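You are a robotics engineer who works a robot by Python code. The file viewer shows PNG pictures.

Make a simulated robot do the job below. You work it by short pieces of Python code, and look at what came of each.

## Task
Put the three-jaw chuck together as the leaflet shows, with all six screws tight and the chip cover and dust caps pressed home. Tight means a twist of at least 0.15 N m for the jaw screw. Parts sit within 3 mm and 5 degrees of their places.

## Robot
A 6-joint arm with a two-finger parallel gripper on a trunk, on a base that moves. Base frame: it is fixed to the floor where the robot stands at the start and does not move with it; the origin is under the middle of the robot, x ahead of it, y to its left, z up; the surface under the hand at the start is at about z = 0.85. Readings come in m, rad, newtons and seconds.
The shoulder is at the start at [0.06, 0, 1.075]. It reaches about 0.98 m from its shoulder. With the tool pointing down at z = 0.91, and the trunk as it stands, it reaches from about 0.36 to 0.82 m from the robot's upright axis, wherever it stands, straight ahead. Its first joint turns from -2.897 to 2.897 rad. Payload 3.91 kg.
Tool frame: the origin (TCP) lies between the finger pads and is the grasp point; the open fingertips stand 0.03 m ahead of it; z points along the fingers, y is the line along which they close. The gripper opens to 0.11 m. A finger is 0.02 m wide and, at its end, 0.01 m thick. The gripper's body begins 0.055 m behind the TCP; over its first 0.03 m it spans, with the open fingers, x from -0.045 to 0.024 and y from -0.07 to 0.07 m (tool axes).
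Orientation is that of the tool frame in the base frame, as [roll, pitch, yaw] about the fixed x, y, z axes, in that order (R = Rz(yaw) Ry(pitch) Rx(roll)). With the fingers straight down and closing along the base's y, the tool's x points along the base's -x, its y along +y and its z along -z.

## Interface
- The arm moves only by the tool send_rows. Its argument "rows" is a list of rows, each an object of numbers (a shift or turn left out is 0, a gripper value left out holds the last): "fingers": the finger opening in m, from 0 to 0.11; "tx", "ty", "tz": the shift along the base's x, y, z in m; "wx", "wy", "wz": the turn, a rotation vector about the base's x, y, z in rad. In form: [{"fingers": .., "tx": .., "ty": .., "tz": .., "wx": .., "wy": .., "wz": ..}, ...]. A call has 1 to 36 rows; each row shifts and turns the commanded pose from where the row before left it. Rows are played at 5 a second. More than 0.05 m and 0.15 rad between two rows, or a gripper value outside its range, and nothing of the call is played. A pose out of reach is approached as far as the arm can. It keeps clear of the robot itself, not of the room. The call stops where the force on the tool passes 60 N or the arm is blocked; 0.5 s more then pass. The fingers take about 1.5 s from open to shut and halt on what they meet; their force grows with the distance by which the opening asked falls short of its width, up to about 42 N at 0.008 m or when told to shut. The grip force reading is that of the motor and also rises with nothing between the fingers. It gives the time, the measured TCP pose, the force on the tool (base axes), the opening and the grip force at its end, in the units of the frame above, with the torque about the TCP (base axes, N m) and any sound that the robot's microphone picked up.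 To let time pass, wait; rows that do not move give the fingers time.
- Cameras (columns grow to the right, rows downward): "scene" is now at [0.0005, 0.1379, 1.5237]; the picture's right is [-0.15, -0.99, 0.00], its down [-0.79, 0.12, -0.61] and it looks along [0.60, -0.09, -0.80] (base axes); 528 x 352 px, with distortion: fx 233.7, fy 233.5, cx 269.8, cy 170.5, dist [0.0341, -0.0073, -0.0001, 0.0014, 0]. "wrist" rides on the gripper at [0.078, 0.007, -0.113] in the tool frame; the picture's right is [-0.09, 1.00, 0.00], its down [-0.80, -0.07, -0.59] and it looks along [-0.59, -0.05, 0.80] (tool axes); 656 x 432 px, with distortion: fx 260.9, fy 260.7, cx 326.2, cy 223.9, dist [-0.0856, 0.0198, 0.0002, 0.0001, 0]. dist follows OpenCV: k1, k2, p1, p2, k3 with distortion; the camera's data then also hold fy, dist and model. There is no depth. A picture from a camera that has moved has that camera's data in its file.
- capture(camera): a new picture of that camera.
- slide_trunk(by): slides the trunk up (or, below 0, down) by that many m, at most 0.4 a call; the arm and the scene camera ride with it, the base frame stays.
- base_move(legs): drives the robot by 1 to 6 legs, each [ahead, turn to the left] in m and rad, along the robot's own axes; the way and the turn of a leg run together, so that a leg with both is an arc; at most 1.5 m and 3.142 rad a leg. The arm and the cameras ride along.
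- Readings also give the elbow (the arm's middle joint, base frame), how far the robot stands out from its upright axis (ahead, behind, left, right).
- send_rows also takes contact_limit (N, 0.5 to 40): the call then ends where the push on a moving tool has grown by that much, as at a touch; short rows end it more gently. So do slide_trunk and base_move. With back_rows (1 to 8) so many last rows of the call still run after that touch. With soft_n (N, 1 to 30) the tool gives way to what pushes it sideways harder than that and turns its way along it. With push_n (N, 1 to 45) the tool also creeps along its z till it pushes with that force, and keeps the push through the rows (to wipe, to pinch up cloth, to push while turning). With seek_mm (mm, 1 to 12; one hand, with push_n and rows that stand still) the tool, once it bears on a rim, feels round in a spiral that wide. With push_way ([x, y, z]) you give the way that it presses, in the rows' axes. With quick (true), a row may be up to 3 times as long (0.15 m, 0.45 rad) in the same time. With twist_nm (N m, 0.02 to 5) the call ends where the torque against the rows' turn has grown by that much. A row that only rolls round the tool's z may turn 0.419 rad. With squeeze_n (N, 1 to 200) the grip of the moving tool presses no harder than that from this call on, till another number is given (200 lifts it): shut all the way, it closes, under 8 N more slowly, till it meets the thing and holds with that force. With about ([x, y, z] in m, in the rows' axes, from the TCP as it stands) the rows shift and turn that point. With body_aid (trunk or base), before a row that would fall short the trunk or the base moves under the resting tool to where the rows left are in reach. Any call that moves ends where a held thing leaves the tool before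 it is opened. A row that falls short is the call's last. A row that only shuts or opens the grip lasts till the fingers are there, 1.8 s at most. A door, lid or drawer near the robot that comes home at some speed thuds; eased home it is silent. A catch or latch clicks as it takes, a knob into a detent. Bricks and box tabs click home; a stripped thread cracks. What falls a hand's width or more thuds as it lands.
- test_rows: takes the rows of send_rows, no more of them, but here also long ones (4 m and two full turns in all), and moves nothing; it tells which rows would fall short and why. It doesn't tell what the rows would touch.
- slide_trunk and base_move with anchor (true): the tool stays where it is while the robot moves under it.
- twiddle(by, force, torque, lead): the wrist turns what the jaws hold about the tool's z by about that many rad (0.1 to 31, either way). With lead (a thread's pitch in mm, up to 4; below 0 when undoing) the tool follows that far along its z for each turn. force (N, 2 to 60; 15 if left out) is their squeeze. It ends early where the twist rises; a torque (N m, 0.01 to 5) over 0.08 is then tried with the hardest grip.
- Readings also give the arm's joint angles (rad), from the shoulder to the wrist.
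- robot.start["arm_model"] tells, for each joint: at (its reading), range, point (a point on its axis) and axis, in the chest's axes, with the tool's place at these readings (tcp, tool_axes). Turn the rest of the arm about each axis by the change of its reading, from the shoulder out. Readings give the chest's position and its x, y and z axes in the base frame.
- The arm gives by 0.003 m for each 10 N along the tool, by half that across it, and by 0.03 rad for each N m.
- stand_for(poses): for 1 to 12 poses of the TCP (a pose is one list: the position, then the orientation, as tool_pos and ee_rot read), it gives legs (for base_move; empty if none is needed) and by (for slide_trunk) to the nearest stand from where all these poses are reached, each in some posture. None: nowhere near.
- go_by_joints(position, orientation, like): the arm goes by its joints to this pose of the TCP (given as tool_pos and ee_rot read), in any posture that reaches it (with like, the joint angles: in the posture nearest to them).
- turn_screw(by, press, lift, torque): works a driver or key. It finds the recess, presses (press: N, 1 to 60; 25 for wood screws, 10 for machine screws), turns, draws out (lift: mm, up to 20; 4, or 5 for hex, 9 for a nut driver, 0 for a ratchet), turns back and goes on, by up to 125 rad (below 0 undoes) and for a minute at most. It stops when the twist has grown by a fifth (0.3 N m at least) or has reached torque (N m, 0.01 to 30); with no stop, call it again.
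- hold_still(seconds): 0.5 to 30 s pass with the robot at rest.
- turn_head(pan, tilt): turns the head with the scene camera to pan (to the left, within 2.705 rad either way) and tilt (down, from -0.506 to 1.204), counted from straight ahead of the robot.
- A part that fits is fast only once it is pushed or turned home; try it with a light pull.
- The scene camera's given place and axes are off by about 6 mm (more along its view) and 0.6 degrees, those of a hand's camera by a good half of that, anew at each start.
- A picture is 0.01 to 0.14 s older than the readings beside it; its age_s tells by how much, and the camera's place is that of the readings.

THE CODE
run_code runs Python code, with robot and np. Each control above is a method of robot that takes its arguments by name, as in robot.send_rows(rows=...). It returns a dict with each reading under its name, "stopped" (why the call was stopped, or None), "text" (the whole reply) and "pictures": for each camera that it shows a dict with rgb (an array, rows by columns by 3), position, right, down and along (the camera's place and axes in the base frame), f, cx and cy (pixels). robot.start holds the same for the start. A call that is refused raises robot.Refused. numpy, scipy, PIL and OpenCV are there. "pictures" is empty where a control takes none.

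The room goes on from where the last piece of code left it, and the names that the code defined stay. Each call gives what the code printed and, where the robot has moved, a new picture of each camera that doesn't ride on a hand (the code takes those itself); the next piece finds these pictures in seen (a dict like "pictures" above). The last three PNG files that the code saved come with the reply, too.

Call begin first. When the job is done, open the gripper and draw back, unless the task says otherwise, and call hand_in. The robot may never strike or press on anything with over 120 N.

Request:
begin()

```text
The code runs in /workdir/runs/start0.
t: 0.0
tool_pos: [0.3203, -0.2314, 1.1969]
ee_rot: [-3.141, 0.0, -3.141]
contact_force: [-0.1, 0.3, 0.1]
wrist_torque: [0.05, 0.01, 0.01]
gripper_width: 0.1101
grasp_force: 0.0
joint angles: [0.728, -0.136, 0.0, 2.009, 0.0, 1.267, -0.728]
elbow: [0.0495, 0.0117, 1.476]
trunk travel left (down, up): [-0.5, 0.11]
robot x, y, heading: [0.0019, 0.003, 0.003]
stands out: [0.375, 0.26, 0.263, 0.301]
chest position: [0.0004, -0.0001, 1.0745]
chest axes: [[1.0, 0.0, 0.0], [0.0, 1.0, 0.0], [0.0, 0.0, 1.0]]
head pan, tilt: [-0.155, 0.922]
at 0 s; pictures: scene
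```

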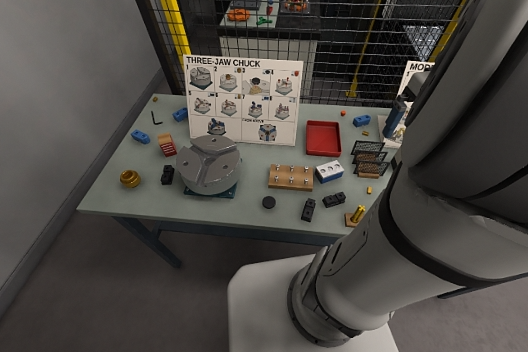

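```python
import numpy as np, cv2, json, time
from PIL import Image
for k,v in robot.start.items():
    if k!='pictures': print(k, v)
print(robot.start['pictures'].keys())
r=robot.capture(camera='wrist'); print(r['text'])
p=r['pictures']['wrist']; print({k:v for k,v in p.items() if k!='rgb'})
Image.fromarray(p['rgb']).resize((1312,864),Image.LANCZOS).save('w.png')
s=robot.start['pictures']['scene']
Image.fromarray(s['rgb'][30:260,70:440]).resize((370*4,230*4),Image.LANCZOS).save('s.png')
```

```text
stopped None
text t: 0.0
tool_pos: [0.3203, -0.2314, 1.1969]
ee_rot: [-3.141, 0.0, -3.141]
contact_force: [-0.1, 0.3, 0.1]
wrist_torque: [0.05, 0.01, 0.01]
gripper_width: 0.1101
grasp_force: 0.0
joint angles: [0.728, -0.136, 0.0, 2.009, 0.0, 1.267, -0.728]
elbow: [0.0495, 0.0117, 1.476]
trunk travel left (down, up): [-0.5, 0.11]
robot x, y, heading: [0.0019, 0.003, 0.003]
stands out: [0.375, 0.26, 0.263, 0.301]
chest position: [0.0004, -0.0001, 1.0745]
chest axes: [[1.0, 0.0, 0.0], [0.0, 1.0, 0.0], [0.0, 0.0, 1.0]]
head pan, tilt: [-0.155, 0.922]
t 0.0
tool_pos [0.3203, -0.2314, 1.1969]
ee_rot [-3.141, 0.0, -3.141]
contact_force [-0.1, 0.3, 0.1]
wrist_torque [0.05, 0.01, 0.01]
gripper_width 0.1101
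grasp_force 0.0
joint angles [0.728, -0.136, 0.0, 2.009, 0.0, 1.267, -0.728]
elbow [0.0495, 0.0117, 1.476]
trunk travel left (down, up) [-0.5, 0.11]
robot x, y, heading [0.0019, 0.003, 0.003]
stands out [0.375, 0.26, 0.263, 0.301]
chest position [0.0004, -0.0001, 1.0745]
chest axes [[1.0, 0.0, 0.0], [0.0, 1.0, 0.0], [0.0, 0.0, 1.0]]
head pan, tilt [-0.155, 0.922]
arm_model {'at': [0.72728, -0.13544, 0.0, 2.00957, -0.00017, 1.26746, -0.72728], 'range': [[-2.86234, 2.86234], [-1.46608, 2.05949], [0.0, 0.0], [0.03491, 2.56563], [-2.86234, 2.86234], [-2.00713, 2.00713], [-3.00197, 3.00197]], 'point': [[0.06, 0.0, -0.1598], [0.06, 0.0, 0.0002], [0.0479, 0.0108, 0.1191], [0.0476, 0.011, 0.4016], [0.1405, -0.0717, 0.4023], [0.3198, -0.2313, 0.3271], [0.3198, -0.2313, 0.2571]], 'axis': [[0.0, 0.0, -1.0], [0.6649, 0.7469, 0.0], [0.0, 0.0, 0.0], [0.6649, 0.7469, 0.0], [0.7128, -0.6345, -0.2988], [0.6649, 0.747, -0.0001], [-0.0001, 0.0, -1.0]], 'slides': [False, False, False, False, False, False, False], 'tcp': [0.3198, -0.2313, 0.1221], 'tool_axes': [[-1.0, 0.0, 0.0001], [0.0, 1.0, 0.0], [-0.0001, 0.0, -1.0]]}
dict_keys(['scene', 'wrist'])
taken
{'position': array([ 0.242 , -0.2251,  1.3102]), 'right': array([ 0.0873,  0.9962, -0.0012]), 'down': array([ 0.8008, -0.0695,  0.595 ]), 'along': array([ 0.5926, -0.0528, -0.8038]), 'f': 260.9, 'cx': 326.2, 'cy': 223.9, 'fy': 260.7, 'dist': array([-0.0856,  0.0198,  0.0002,  0.0001,  0.    ]), 'model': 'radial', 'age_s': 0.119}
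at 0 s; pictures: w.png, s.png
```

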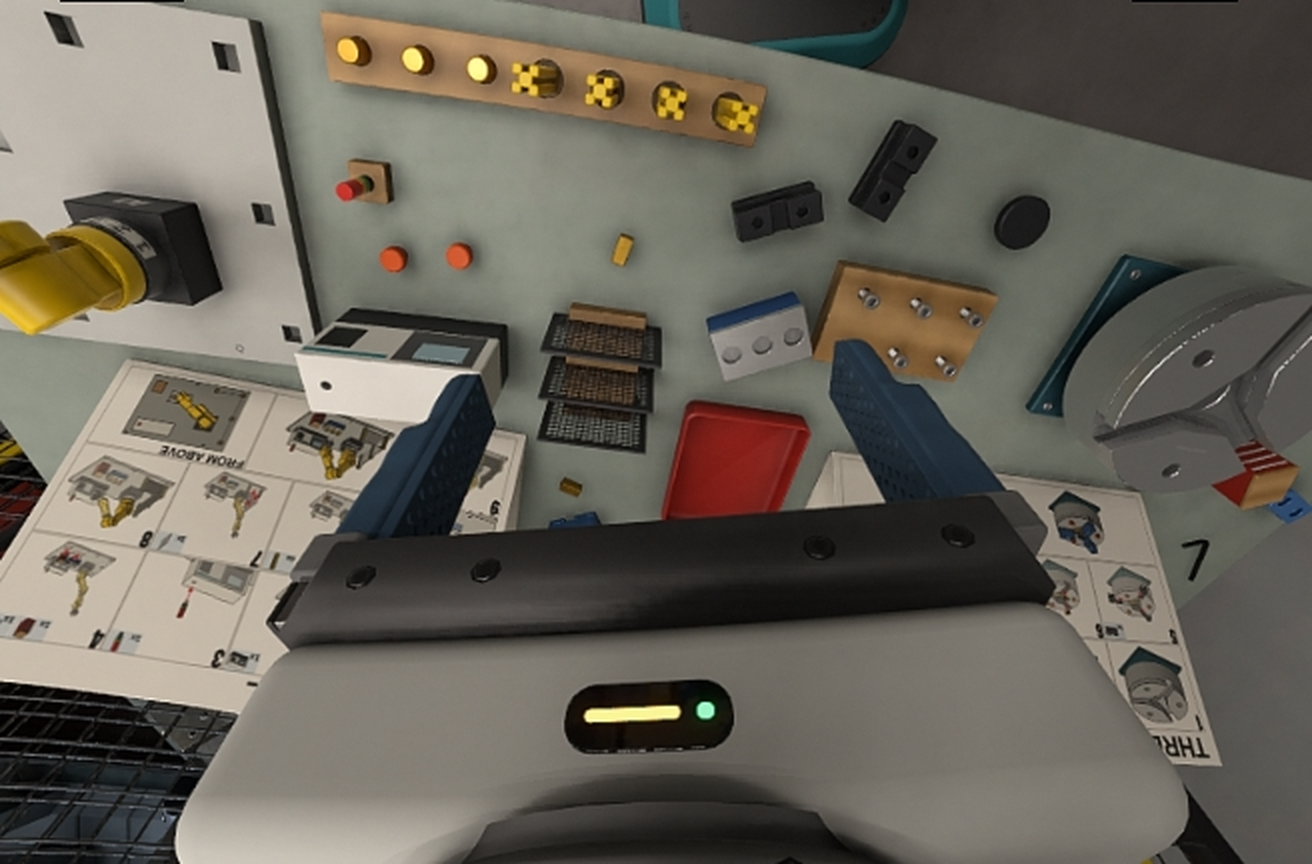

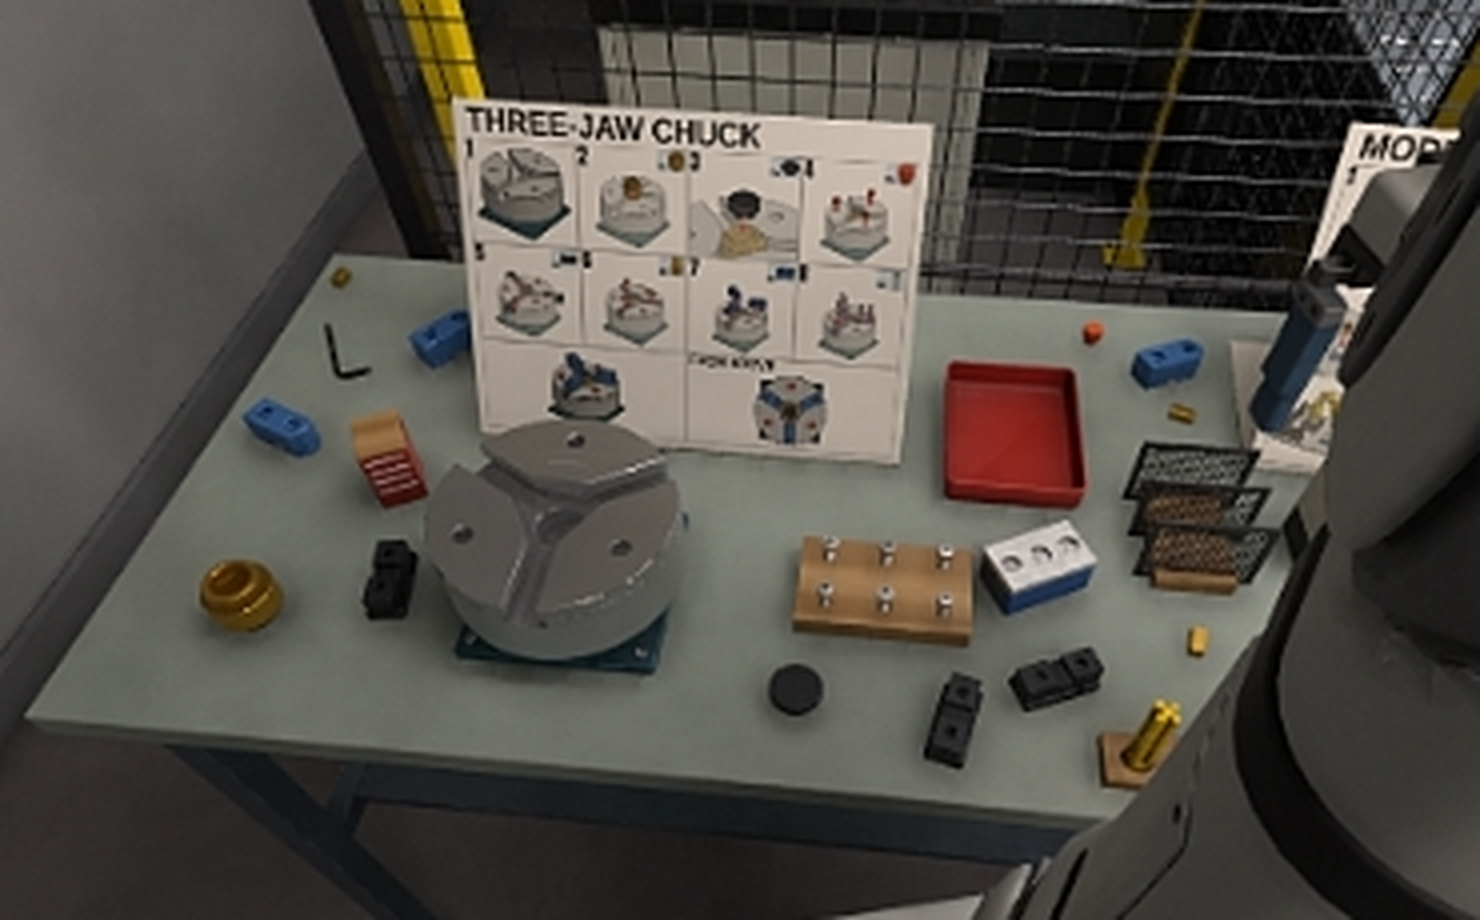

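```python
from scipy.spatial.transform import Rotation as Rot
from PIL import ImageDraw
np.set_printoptions(precision=4, suppress=True, linewidth=150)
def Kof(p): return np.array([[p['f'],0,p['cx']],[0,p.get('fy',p['f']),p['cy']],[0,0,1.]])
def Rof(p):
    M=np.array([p['right'],p['down'],p['along']],float).T
    u,_,vt=np.linalg.svd(M); return u@vt
def ray(p,u,v):
    n=cv2.undistortPointsIter(np.array([[[u,v]]],float),Kof(p),np.array(p['dist'],float),None,None,(3,100,1e-9))[0,0]
    d=Rof(p)@np.array([n[0],n[1],1.]); return np.array(p['position'],float), d/np.linalg.norm(d)
def onz(p,u,v,z=0.85):
    o,d=ray(p,u,v); return o+d*(z-o[2])/d[2]
def proj(p,X):
    X=np.atleast_2d(np.array(X,float)); c=(X-p['position'])@Rof(p)
    x=c[:,0]/c[:,2]; y=c[:,1]/c[:,2]; k1,k2,p1,p2,k3=p['dist']; r2=x*x+y*y
    f=1+k1*r2+k2*r2*r2+k3*r2**3
    xd=x*f+2*p1*x*y+p2*(r2+2*x*x); yd=y*f+p1*(r2+2*y*y)+2*p2*x*y
    uv=np.stack([p['f']*xd+p['cx'],p.get('fy',p['f'])*yd+p['cy']],1)
    uv[(c[:,2]<=0)|(r2>4)]=-1e4
    return uv
def ortho(p,x0,x1,y0,y1,z,res=0.001,grid=0.05,gain=1.0):
    # up = +x, left = +y
    xs=np.arange(x1,x0,-res); ys=np.arange(y1,y0,-res)
    XX,YY=np.meshgrid(xs,ys,indexing='ij')
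    uv=proj(p,np.stack([XX.ravel(),YY.ravel(),np.full(XX.size,z)],1)).astype(np.float32)
    im=cv2.remap(p['rgb'],uv[:,0].reshape(XX.shape),uv[:,1].reshape(XX.shape),cv2.INTER_CUBIC)
    if gain!=1: im=(255*(im/255.)**(1/gain)).astype(np.uint8)
    I=Image.fromarray(im); d=ImageDraw.Draw(I,'RGBA')
    if grid:
        for x in np.arange(np.ceil(x0/grid)*grid,x1,grid):
            r=(x1-x)/res; d.line([(0,r),(I.width,r)],fill=(0,255,255,70)); d.text((2,r-11),'%.3f'%x,fill=(255,255,0,255))
        for y in np.arange(np.ceil(y0/grid)*grid,y1,grid):
            c=(y1-y)/res; d.line([(c,0),(c,I.height)],fill=(0,255,255,70)); d.text((c+2,2),'%.3f'%y,fill=(255,255,0,255))
    return I
ortho(robot.start['pictures']['scene'],0.25,1.0,-0.5,0.7,0.85,0.001).save('s.png')
ortho(p,0.25,1.0,-0.7,0.5,0.85,0.001).save('w.png')
```

```text
at 0 s; pictures: s.png, w.png
```

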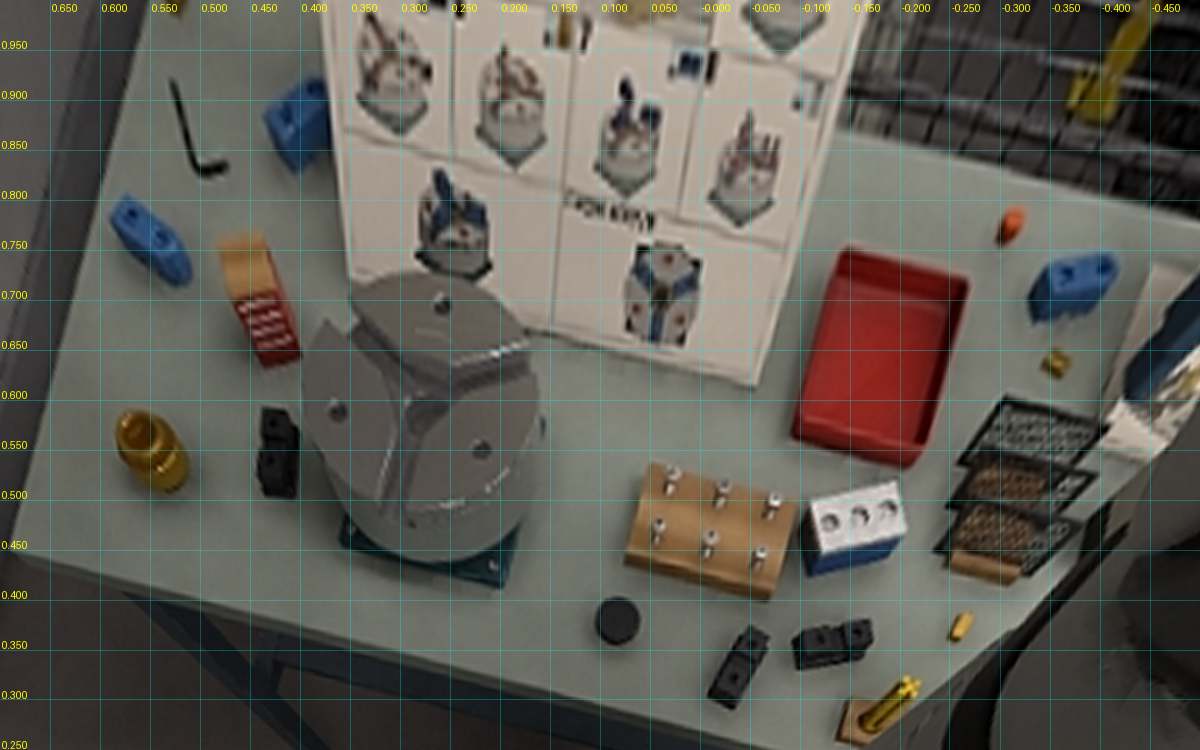

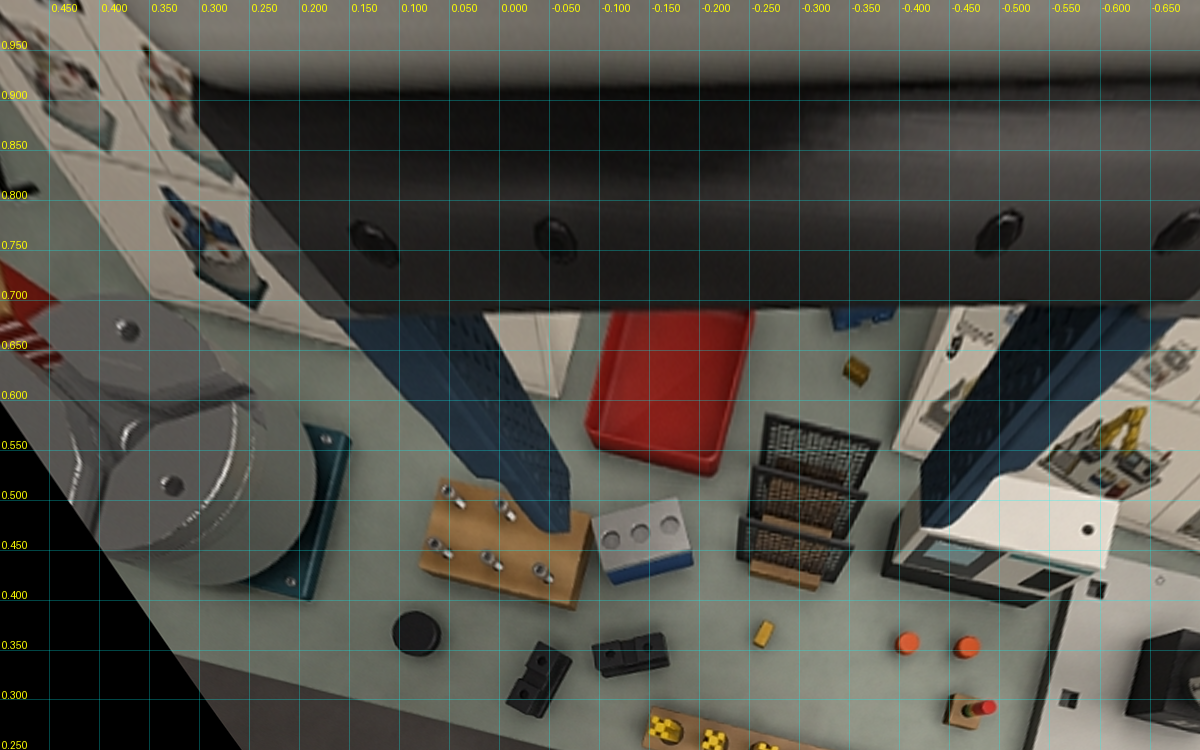

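```python
s=robot.start['pictures']['scene']
def sp(u,v): return (70+u/4-0.375, 30+v/4-0.375)
BR=onz(s,*sp(898,463)); print(BR)
e=np.array([np.sin(np.radians(13)),np.cos(np.radians(13)),0])
oL,dL=ray(s,*sp(453,98)); oR,dR=ray(s,*sp(935,124))
for z in [1.05,1.1,1.13,1.15,1.18,1.2]:
    a=oL+dL*(z-oL[2])/dL[2]; b=oR+dR*(z-oR[2])/dR[2]; print(z,a,b,np.linalg.norm(a-b))
ST={'r':robot.start}
def upd(r):
    if 'tool_pos' in r: ST['r']=r
    return r
def pos(): return np.array(ST['r']['tool_pos'],float)
def rot(): return Rot.from_euler('xyz',ST['r']['ee_rot'])
def brief(r,tag=''):
    print(tag,'t=%.1f'%r['t'],'p',np.array(r['tool_pos']),'rpy',np.array(r['ee_rot']),'F',r['contact_force'],'T',r['wrist_torque'],'w',r['gripper_width'],'g',r['grasp_force'],'stop',r['stopped'], [l for l in r['text'].split('\n') if 'sound' in l or 'hear' in l])
def mkrows(dp,dw,step=0.04,astep=0.12,fingers=None,n=None):
    if n is None: n=int(max(1,np.ceil(np.linalg.norm(dp)/step),np.ceil(np.linalg.norm(dw)/astep)))
    row=dict(tx=dp[0]/n,ty=dp[1]/n,tz=dp[2]/n,wx=dw[0]/n,wy=dw[1]/n,wz=dw[2]/n)
    row={k:float(v) for k,v in row.items()}
    if fingers is not None: row['fingers']=float(fingers)
    return [dict(row) for _ in range(n)]
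def down(yaw_deg):
    # tool down; yaw 0: camera on the -x side (as at start), fingers closing along y
    return Rot.from_euler('z',np.radians(yaw_deg))*Rot.from_matrix(np.diag([-1.,1,-1]))
CAMP=np.array([0.078,0.007,-0.113])
pw=robot.start['pictures']['wrist']
RC=rot().as_matrix().T@Rof(pw); print(RC, rot().as_matrix().T@(pw['position']-pos()))
print(robot.test_rows(rows=[dict(tx=0.1,ty=0.35,wy=-0.8)]))
```

```text
[ 0.6147 -0.0554  0.85  ]
1.05 [0.9932 0.3372 1.05  ] [ 0.8704 -0.1313  1.05  ] 0.484354409872094
1.1 [0.8884 0.3162 1.1   ] [ 0.7785 -0.1029  1.1   ] 0.43322981520541737
1.13 [0.8255 0.3035 1.13  ] [ 0.7235 -0.0859  1.13  ] 0.4025550584054116
1.15 [0.7836 0.2951 1.15  ] [ 0.6867 -0.0745  1.15  ] 0.38210522053874085
1.18 [0.7207 0.2825 1.18  ] [ 0.6316 -0.0574  1.18  ] 0.351430463738735
1.2 [0.6788 0.2741 1.2   ] [ 0.5949 -0.0461  1.2   ] 0.3309806258720643
[[-0.0879 -0.8007 -0.5926]
 [ 0.9961 -0.0703 -0.0527]
 [ 0.0006 -0.5949  0.8038]] [ 0.0783  0.0063 -0.1133]
{'stopped': None, 'text': "would fall short: row 1 (row 1: the arm would meet the robot's body; short by 0.24 m and 0.541 rad; another posture of the arm reaches the last pose; with body_aid the robot looks for a place from which the rows are in reach)", 'would fall short': "row 1 (row 1: the arm would meet the robot's body; short by 0.24 m and 0.541 rad; another posture of the arm reaches the last pose; with body_aid the robot looks for a place from which the rows are in reach)", 'pictures': {}}
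at 0 s; pictures: scene
```

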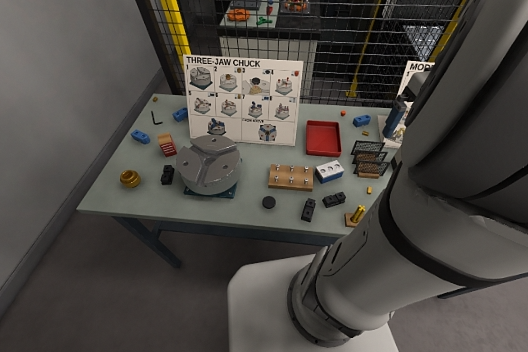

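```python
CAMP=rot().as_matrix().T@(pw['position']-pos())
def go(p=None,R=None,step=0.04,astep=0.12,fingers=None,test=True,quiet=False,**kw):
    p=pos() if p is None else np.array(p,float); R=rot() if R is None else R
    dp=p-pos(); dw=(R*rot().inv()).as_rotvec()
    rows=mkrows(dp,dw,step,astep,fingers)
    if test:
        t=robot.test_rows(rows=mkrows(dp,dw,0.05,0.15)[:36])
        if 'would fall short' in t and t['would fall short'] and 'none' not in str(t['would fall short'])[:6].lower():
            print('TEST',t['text']); raise RuntimeError('would fall short')
    for i in range(0,len(rows),36):
        r=upd(robot.send_rows(rows=rows[i:i+36],**kw))
        if r['stopped']: break
    if not quiet or r['stopped']: brief(r)
    return r
PICS={}
def cap(name=None,save=True,scale=2,flip=True):
    p=robot.capture(camera='wrist')['pictures']['wrist']
    p['tcp']=pos(); p['R']=rot()
    if name:
        PICS[name]=p
        if save:
            I=Image.fromarray(p['rgb'])
            if flip: I=I.rotate(180)
            I.resize((I.width*scale,I.height*scale),Image.LANCZOS).save(name+'.png')
    return p
print(robot.test_rows(rows=[dict(tx=0.1,ty=0.05)]))
go([0.45,-0.15,1.2],down(0))
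go([0.48,0.1,1.2],down(-14))
p=cap('a')
```

```text
{'stopped': None, 'text': 'every row is in reach', 'every row is in reach': '', 'pictures': {}}
 t=1.4 p [ 0.45   -0.1496  1.2015] rpy [-3.139 -0.002 -3.141] F [-0.7, -0.4, 0.2] T [0.02, 0.01, -0.03] w 0.1101 g 0.0 stop None []
 t=3.2 p [0.478  0.1004 1.1989] rpy [3.136 0.002 2.892] F [1.1, -0.2, -0.6] T [0.03, 0.02, -0.04] w 0.1101 g 0.1 stop None []
at 3 s; pictures: scene, a.png
```

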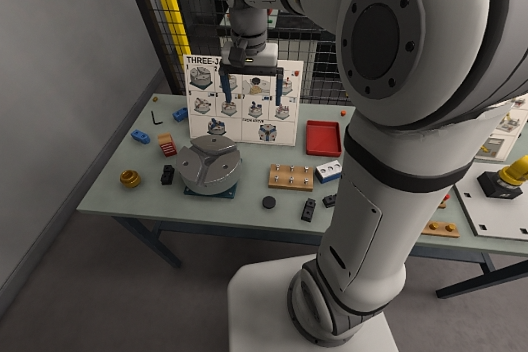

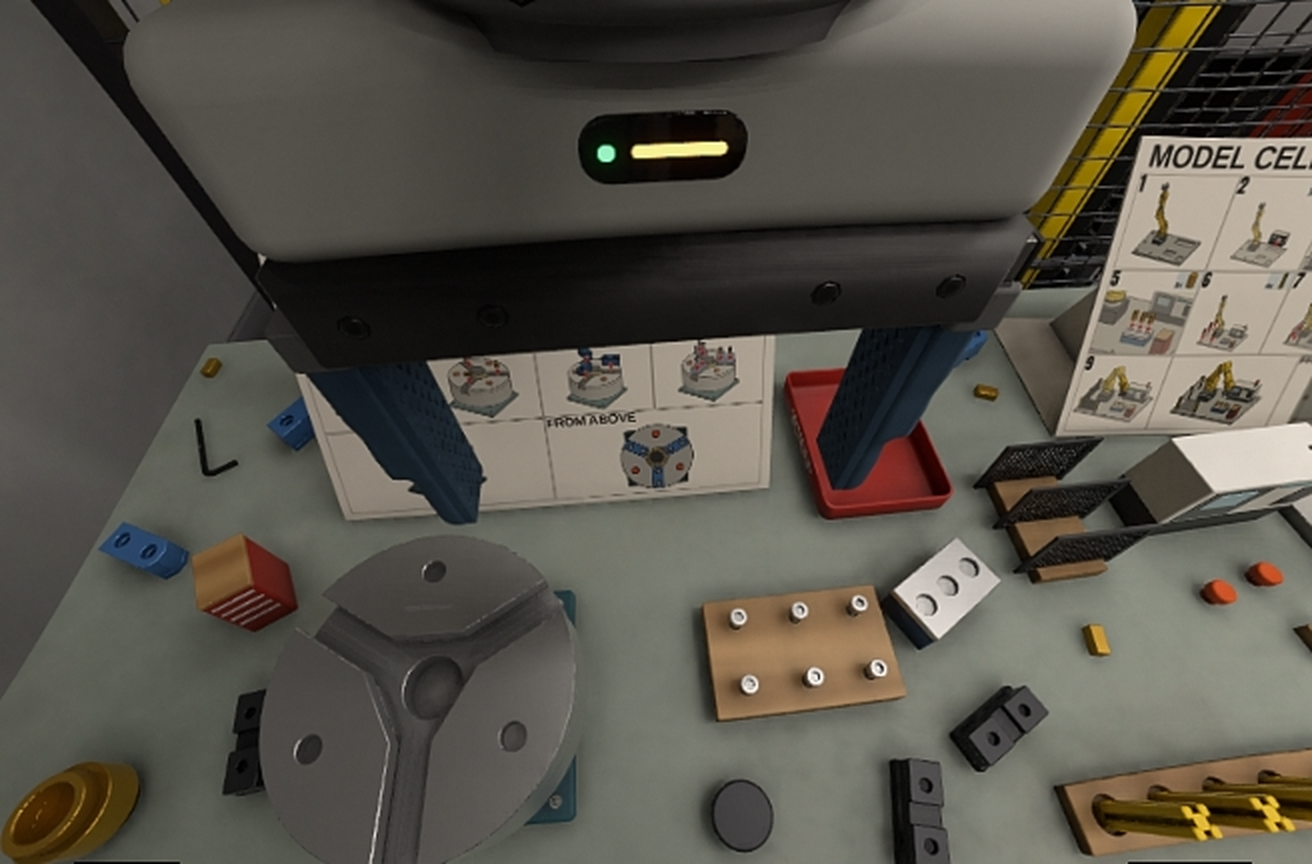

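```python
a=PICS['a']
def fp(u,v): # pixel in flipped 2x picture -> raw pixel
    return 655-((u+0.5)/2-0.5), 431-((v+0.5)/2-0.5)
LBL=onz(a,*fp(346,520)); LBR=onz(a,*fp(769,487)); print(LBL,LBR,np.linalg.norm(LBL-LBR))
Le=(LBR-LBL)/np.linalg.norm(LBR-LBL); Lb=np.array([-Le[1],Le[0],0]); 
lean=np.radians(35); Lu=Lb*np.sin(lean)+np.array([0,0,np.cos(lean)]); Ln=np.cross(Le,Lu); print(Le,Lu,Ln)
def planeimg(p,O,ex,ey,w,h,res,gain=1.0):
    us=np.arange(0,w,res); vs=np.arange(h,0,-res)
    VV,UU=np.meshgrid(vs,us,indexing='ij')
    X=O+UU.reshape(-1,1)*ex+VV.reshape(-1,1)*ey
    uv=proj(p,X).astype(np.float32)
    im=cv2.remap(p['rgb'],uv[:,0].reshape(UU.shape),uv[:,1].reshape(UU.shape),cv2.INTER_CUBIC)
    if gain!=1: im=(255*(im/255.)**(1/gain)).astype(np.uint8)
    return Image.fromarray(im)
yawL=np.degrees(np.arctan2(Lb[1],Lb[0])); print(yawL)
def leafpose(u,v,d,tilt=38):
    R=Rot.from_euler('z',np.radians(yawL))*Rot.from_euler('y',-np.radians(tilt))*down(0)
    c=LBL+u*Le+v*Lu+d*Ln
    t=c-R.apply(CAMP)
    tip=t+R.apply([-0.01,0,0.03]); print('tip clearance',(tip-LBL)@Ln, 'body', (t+R.apply([-0.045,0,-0.055])-LBL)@Ln)
    return t,R
t,R=leafpose(0.215,0.2,0.24); print(t)
go(t,R); p=cap('L1')
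planeimg(p,LBL,Le,Lu,0.44,0.32,0.0003).save('l1r.png')
```

```text
[0.7073 0.3468 0.85  ] [ 0.6042 -0.0623  0.85  ] 0.4219422308433141
[-0.2444 -0.9697  0.    ] [ 0.5562 -0.1402  0.8192] [-0.7943  0.2002  0.5736]
-14.14794444395197
tip clearance 0.07714262475408536 body 0.14819551934564762
[0.7013 0.1202 1.1104]
 t=5.1 p [0.7032 0.1185 1.1108] rpy [-3.141  0.663  2.899] F [-0.6, 0.3, -0.1] T [-0.04, 0.0, 0.0] w 0.1101 g 0.1 stop None []
at 5 s; pictures: scene, L1.png, l1r.png
```

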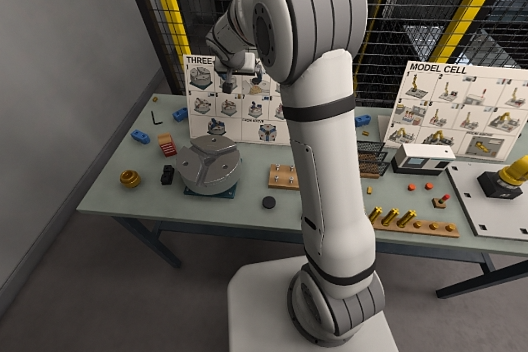

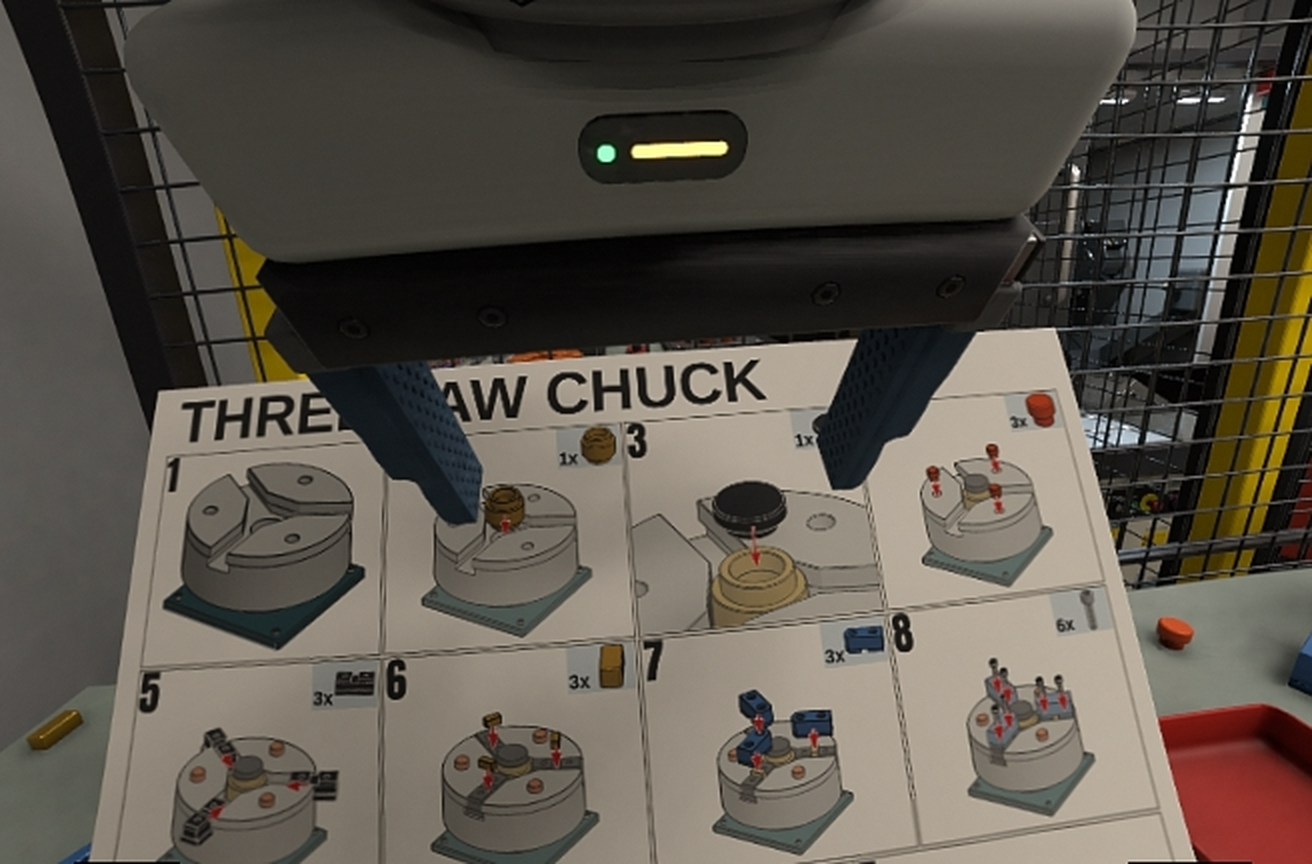

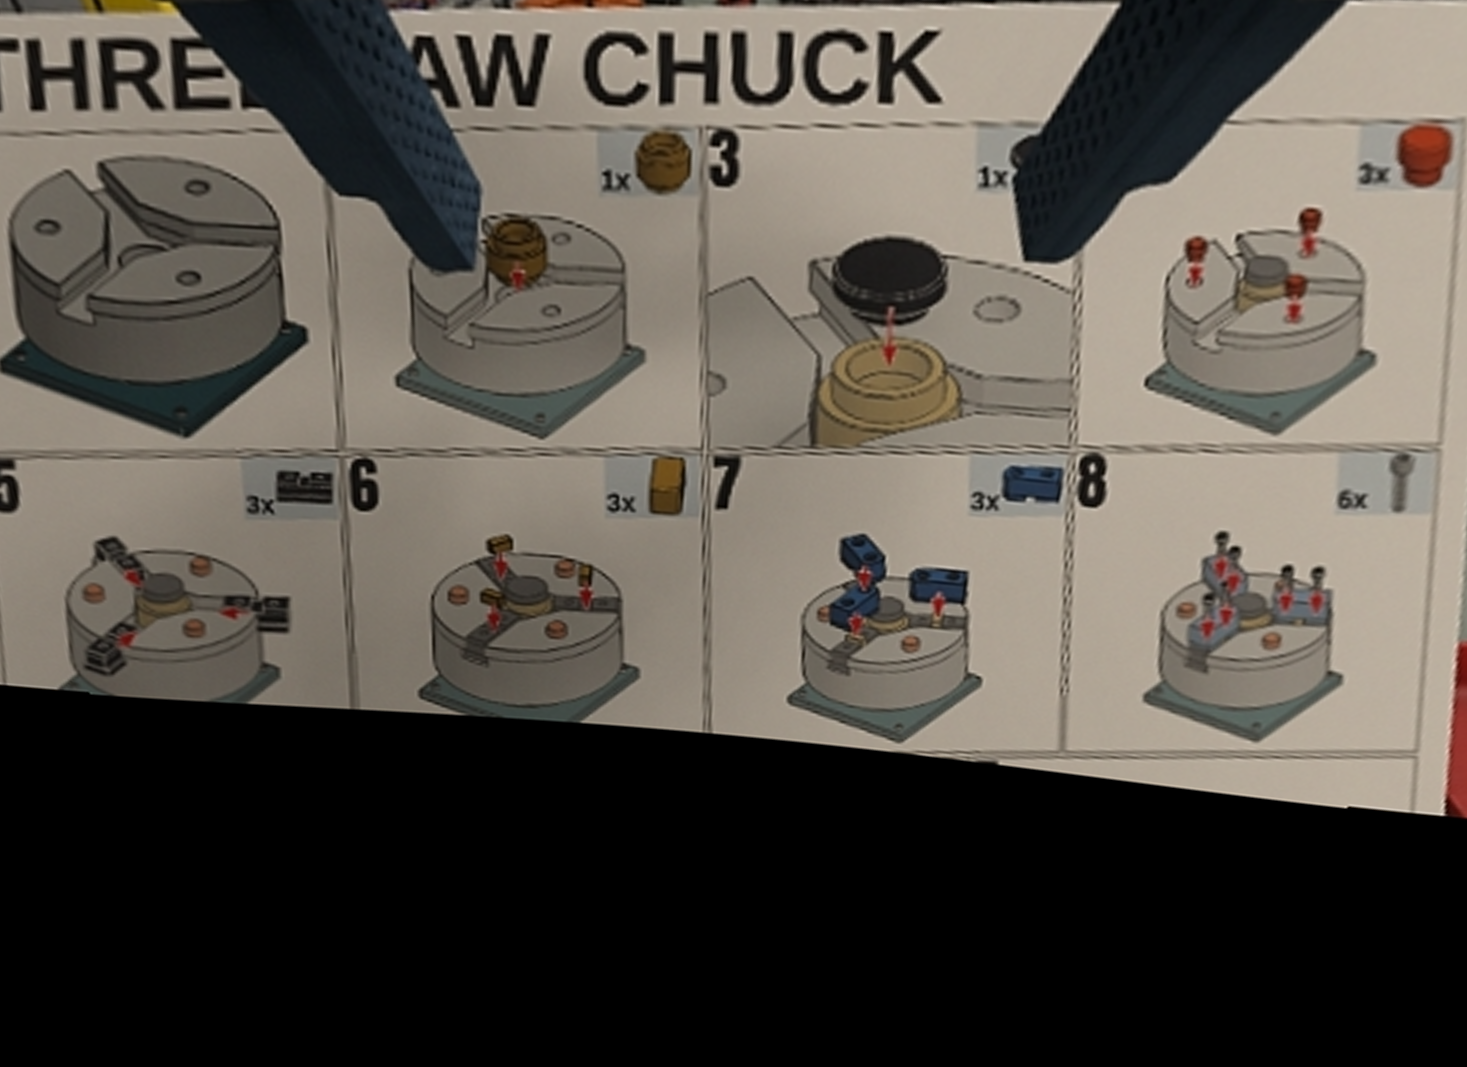

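```python
def tri(rays):
    A=np.zeros((3,3)); b=np.zeros(3)
    for o,d in rays:
        M=np.eye(3)-np.outer(d,d); A+=M; b+=M@o
    X=np.linalg.solve(A,b)
    return X,[float(np.linalg.norm(np.cross(X-o,d))) for o,d in rays]
L1=PICS['L1']
TL,e1=tri([ray(L1,*fp(159,390)),(oL,dL)]); TR,e2=tri([ray(L1,*fp(1056,328)),(oR,dR)])
print(TL,e1,TR,e2,np.linalg.norm(TL-TR))
Lu=((TL-LBL)+(TR-LBR))/2; Lu-=Le*(Lu@Le); print(np.linalg.norm(Lu)); Lu/=np.linalg.norm(Lu); Ln=np.cross(Le,Lu); print(Lu,Ln)
print((pos()+rot().apply([-0.01,0,0.03])-LBL)@Ln)
```

```text
[0.8582 0.3106 1.1138] [0.0007209830362969964, 0.0007209830362969508] [ 0.7446 -0.0925  1.1183] [0.00020889471481691196, 0.00020889471481701376] 0.418857746353134
0.30506934788773177
[ 0.4747 -0.1197  0.872 ] [-0.8455  0.2131  0.4895]
0.05096872009988971
at 5 s; pictures: none, as the robot has not moved
```

```python
t,R=leafpose(0.11,0.145,0.195,42); go(t,R); p=cap('L2',save=False)
planeimg(p,LBL+0.085*Lu,Le,Lu,0.22,0.11,0.00015,1.3).save('l2.png')
t,R=leafpose(0.315,0.145,0.195,42); go(t,R); p=cap('L3',save=False)
planeimg(p,LBL+0.085*Lu+0.2*Le,Le,Lu,0.22,0.11,0.00015,1.3).save('l3.png')
t,R=leafpose(0.315,0.09,0.2,36); print(t); go(t,R); p=cap('L4',save=False)
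planeimg(p,LBL+0.2*Le,Le,Lu,0.22,0.11,0.00015,1.3).save('l4.png')
```

```text
tip clearance 0.030959323169756515 body 0.10026199563692856
 t=6.4 p [0.7139 0.2264 1.0398] rpy [-3.135  0.732  2.896] F [0.0, -0.2, 0.2] T [0.02, -0.01, -0.01] w 0.1101 g 0.1 stop None []
tip clearance 0.03095932316975655 body 0.1002619956369286
 t=8.1 p [0.6612 0.028  1.0416] rpy [-3.139  0.732  2.899] F [0.4, -1.2, -0.5] T [0.0, 0.04, 0.01] w 0.1101 g 0.0 stop None []
tip clearance 0.03291507441967115 body 0.09552546343979879
[0.6284 0.0354 0.9807]
 t=9.0 p [0.6288 0.0332 0.9762] rpy [-3.138  0.633  2.897] F [-0.6, 0.1, 0.5] T [-0.02, -0.03, 0.01] w 0.1101 g 0.1 stop None []
at 9 s; pictures: scene, l2.png, l3.png, l4.png
```

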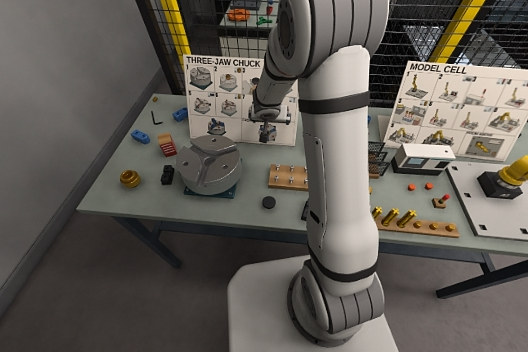

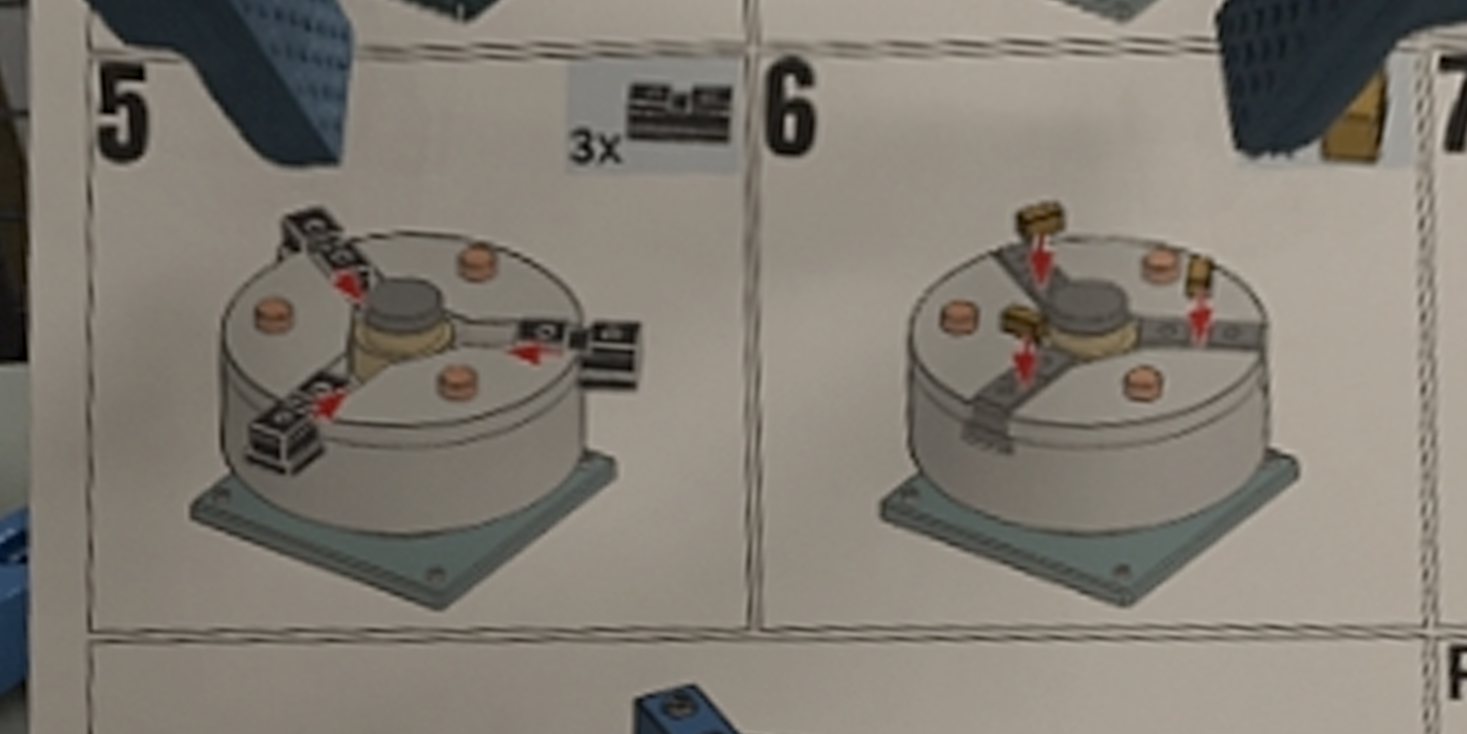

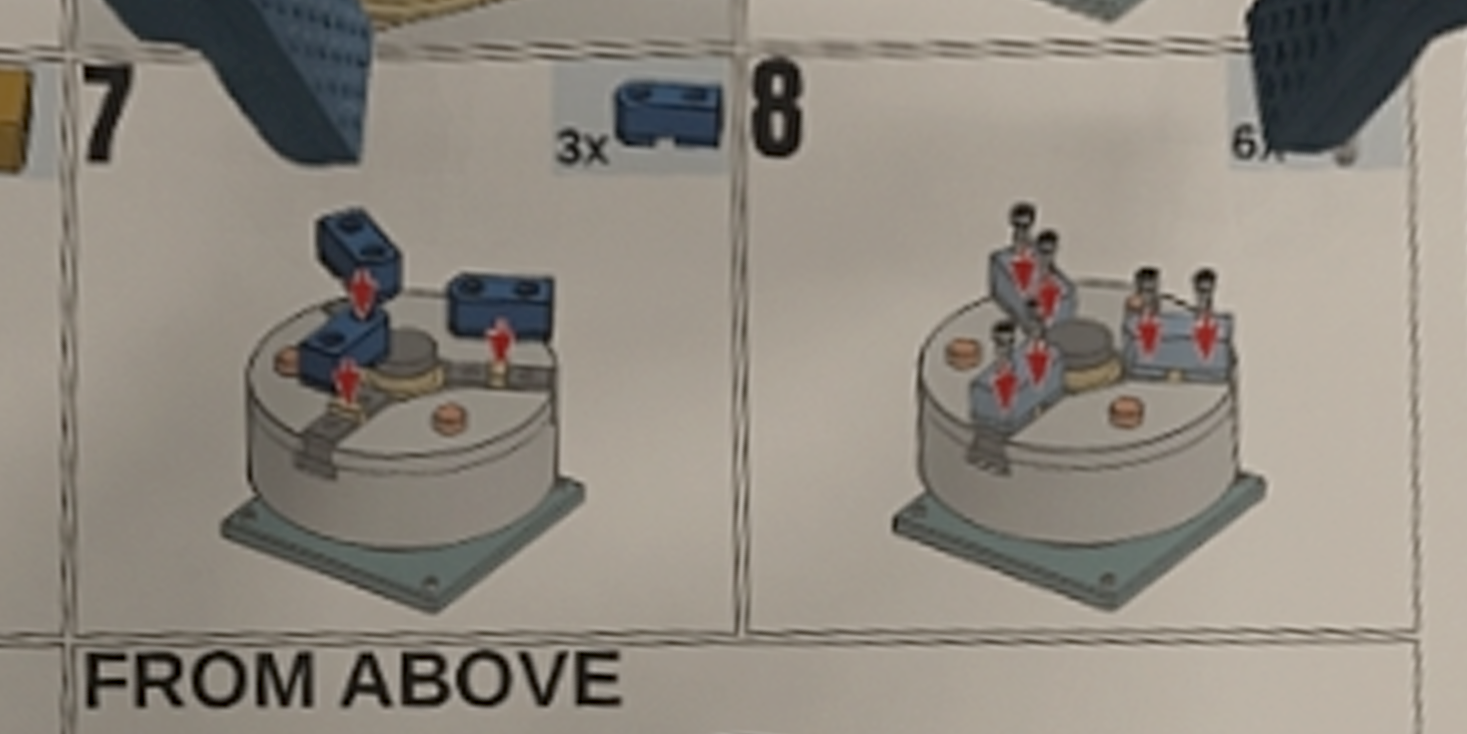

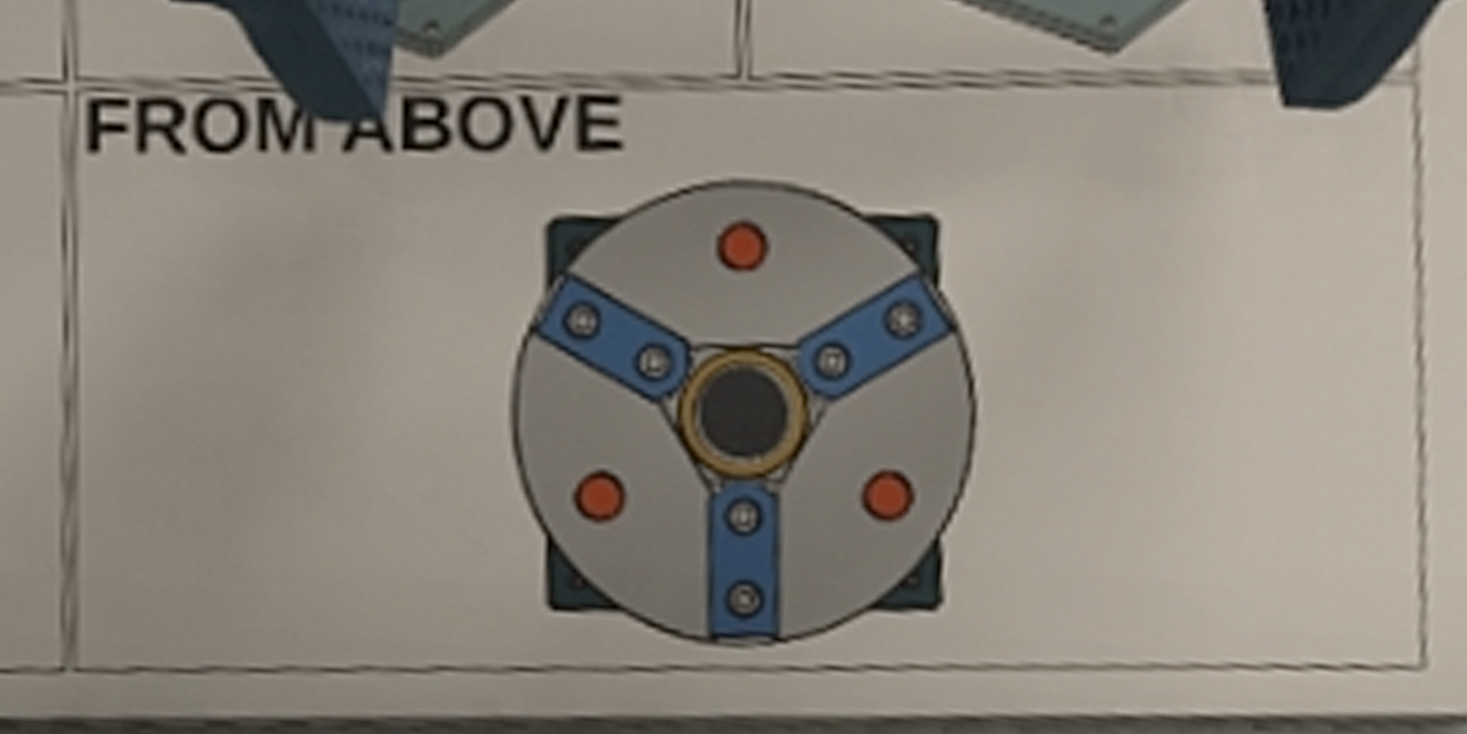

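```python
go(pos()+[-0.01,0.0,0.05])
t,R=leafpose(0.11,0.11,0.215,34); print(t); go(t,R); p=cap('L5',save=False)
planeimg(p,LBL,Le,Lu,0.22,0.11,0.00015,1.3).save('l2.png')
t,R=leafpose(0.11,0.225,0.195,46); go(t,R); p=cap('L6',save=False)
planeimg(p,LBL+0.175*Lu,Le,Lu,0.22,0.11,0.00015,1.3).save('l3.png')
t,R=leafpose(0.315,0.225,0.195,46); go(t,R); p=cap('L7',save=False)
planeimg(p,LBL+0.175*Lu+0.2*Le,Le,Lu,0.22,0.11,0.00015,1.3).save('l4.png')
```

```text
t=10.1 p [0.6187 0.0355 1.029 ] rpy [-3.138  0.633  2.897] F [-0.2, 0.7, 0.0] T [-0.01, 0.02, -0.01] w 0.1101 g 0.1 stop None []
tip clearance 0.04730605704305491 body 0.10752940106070889
[0.6737 0.2354 1.001 ]
 t=11.7 p [0.6733 0.2357 0.9998] rpy [3.14  0.592 2.889] F [0.2, -0.3, -0.4] T [0.01, 0.0, 0.01] w 0.1101 g 0.2 stop None []
tip clearance 0.033990176987071484 body 0.10733673335946485
 t=12.9 p [0.7548 0.2146 1.1215] rpy [3.14  0.798 2.897] F [-0.6, 0.0, 0.2] T [-0.05, -0.01, 0.0] w 0.1101 g 0.2 stop None []
tip clearance 0.033990176987071345 body 0.10733673335946471
 t=14.6 p [0.7019 0.0164 1.1178] rpy [3.137 0.808 2.896] F [0.4, -0.3, 0.7] T [0.01, 0.0, -0.03] w 0.1101 g 0.0 stop None []
at 15 s; pictures: scene, l2.png, l3.png, l4.png
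```

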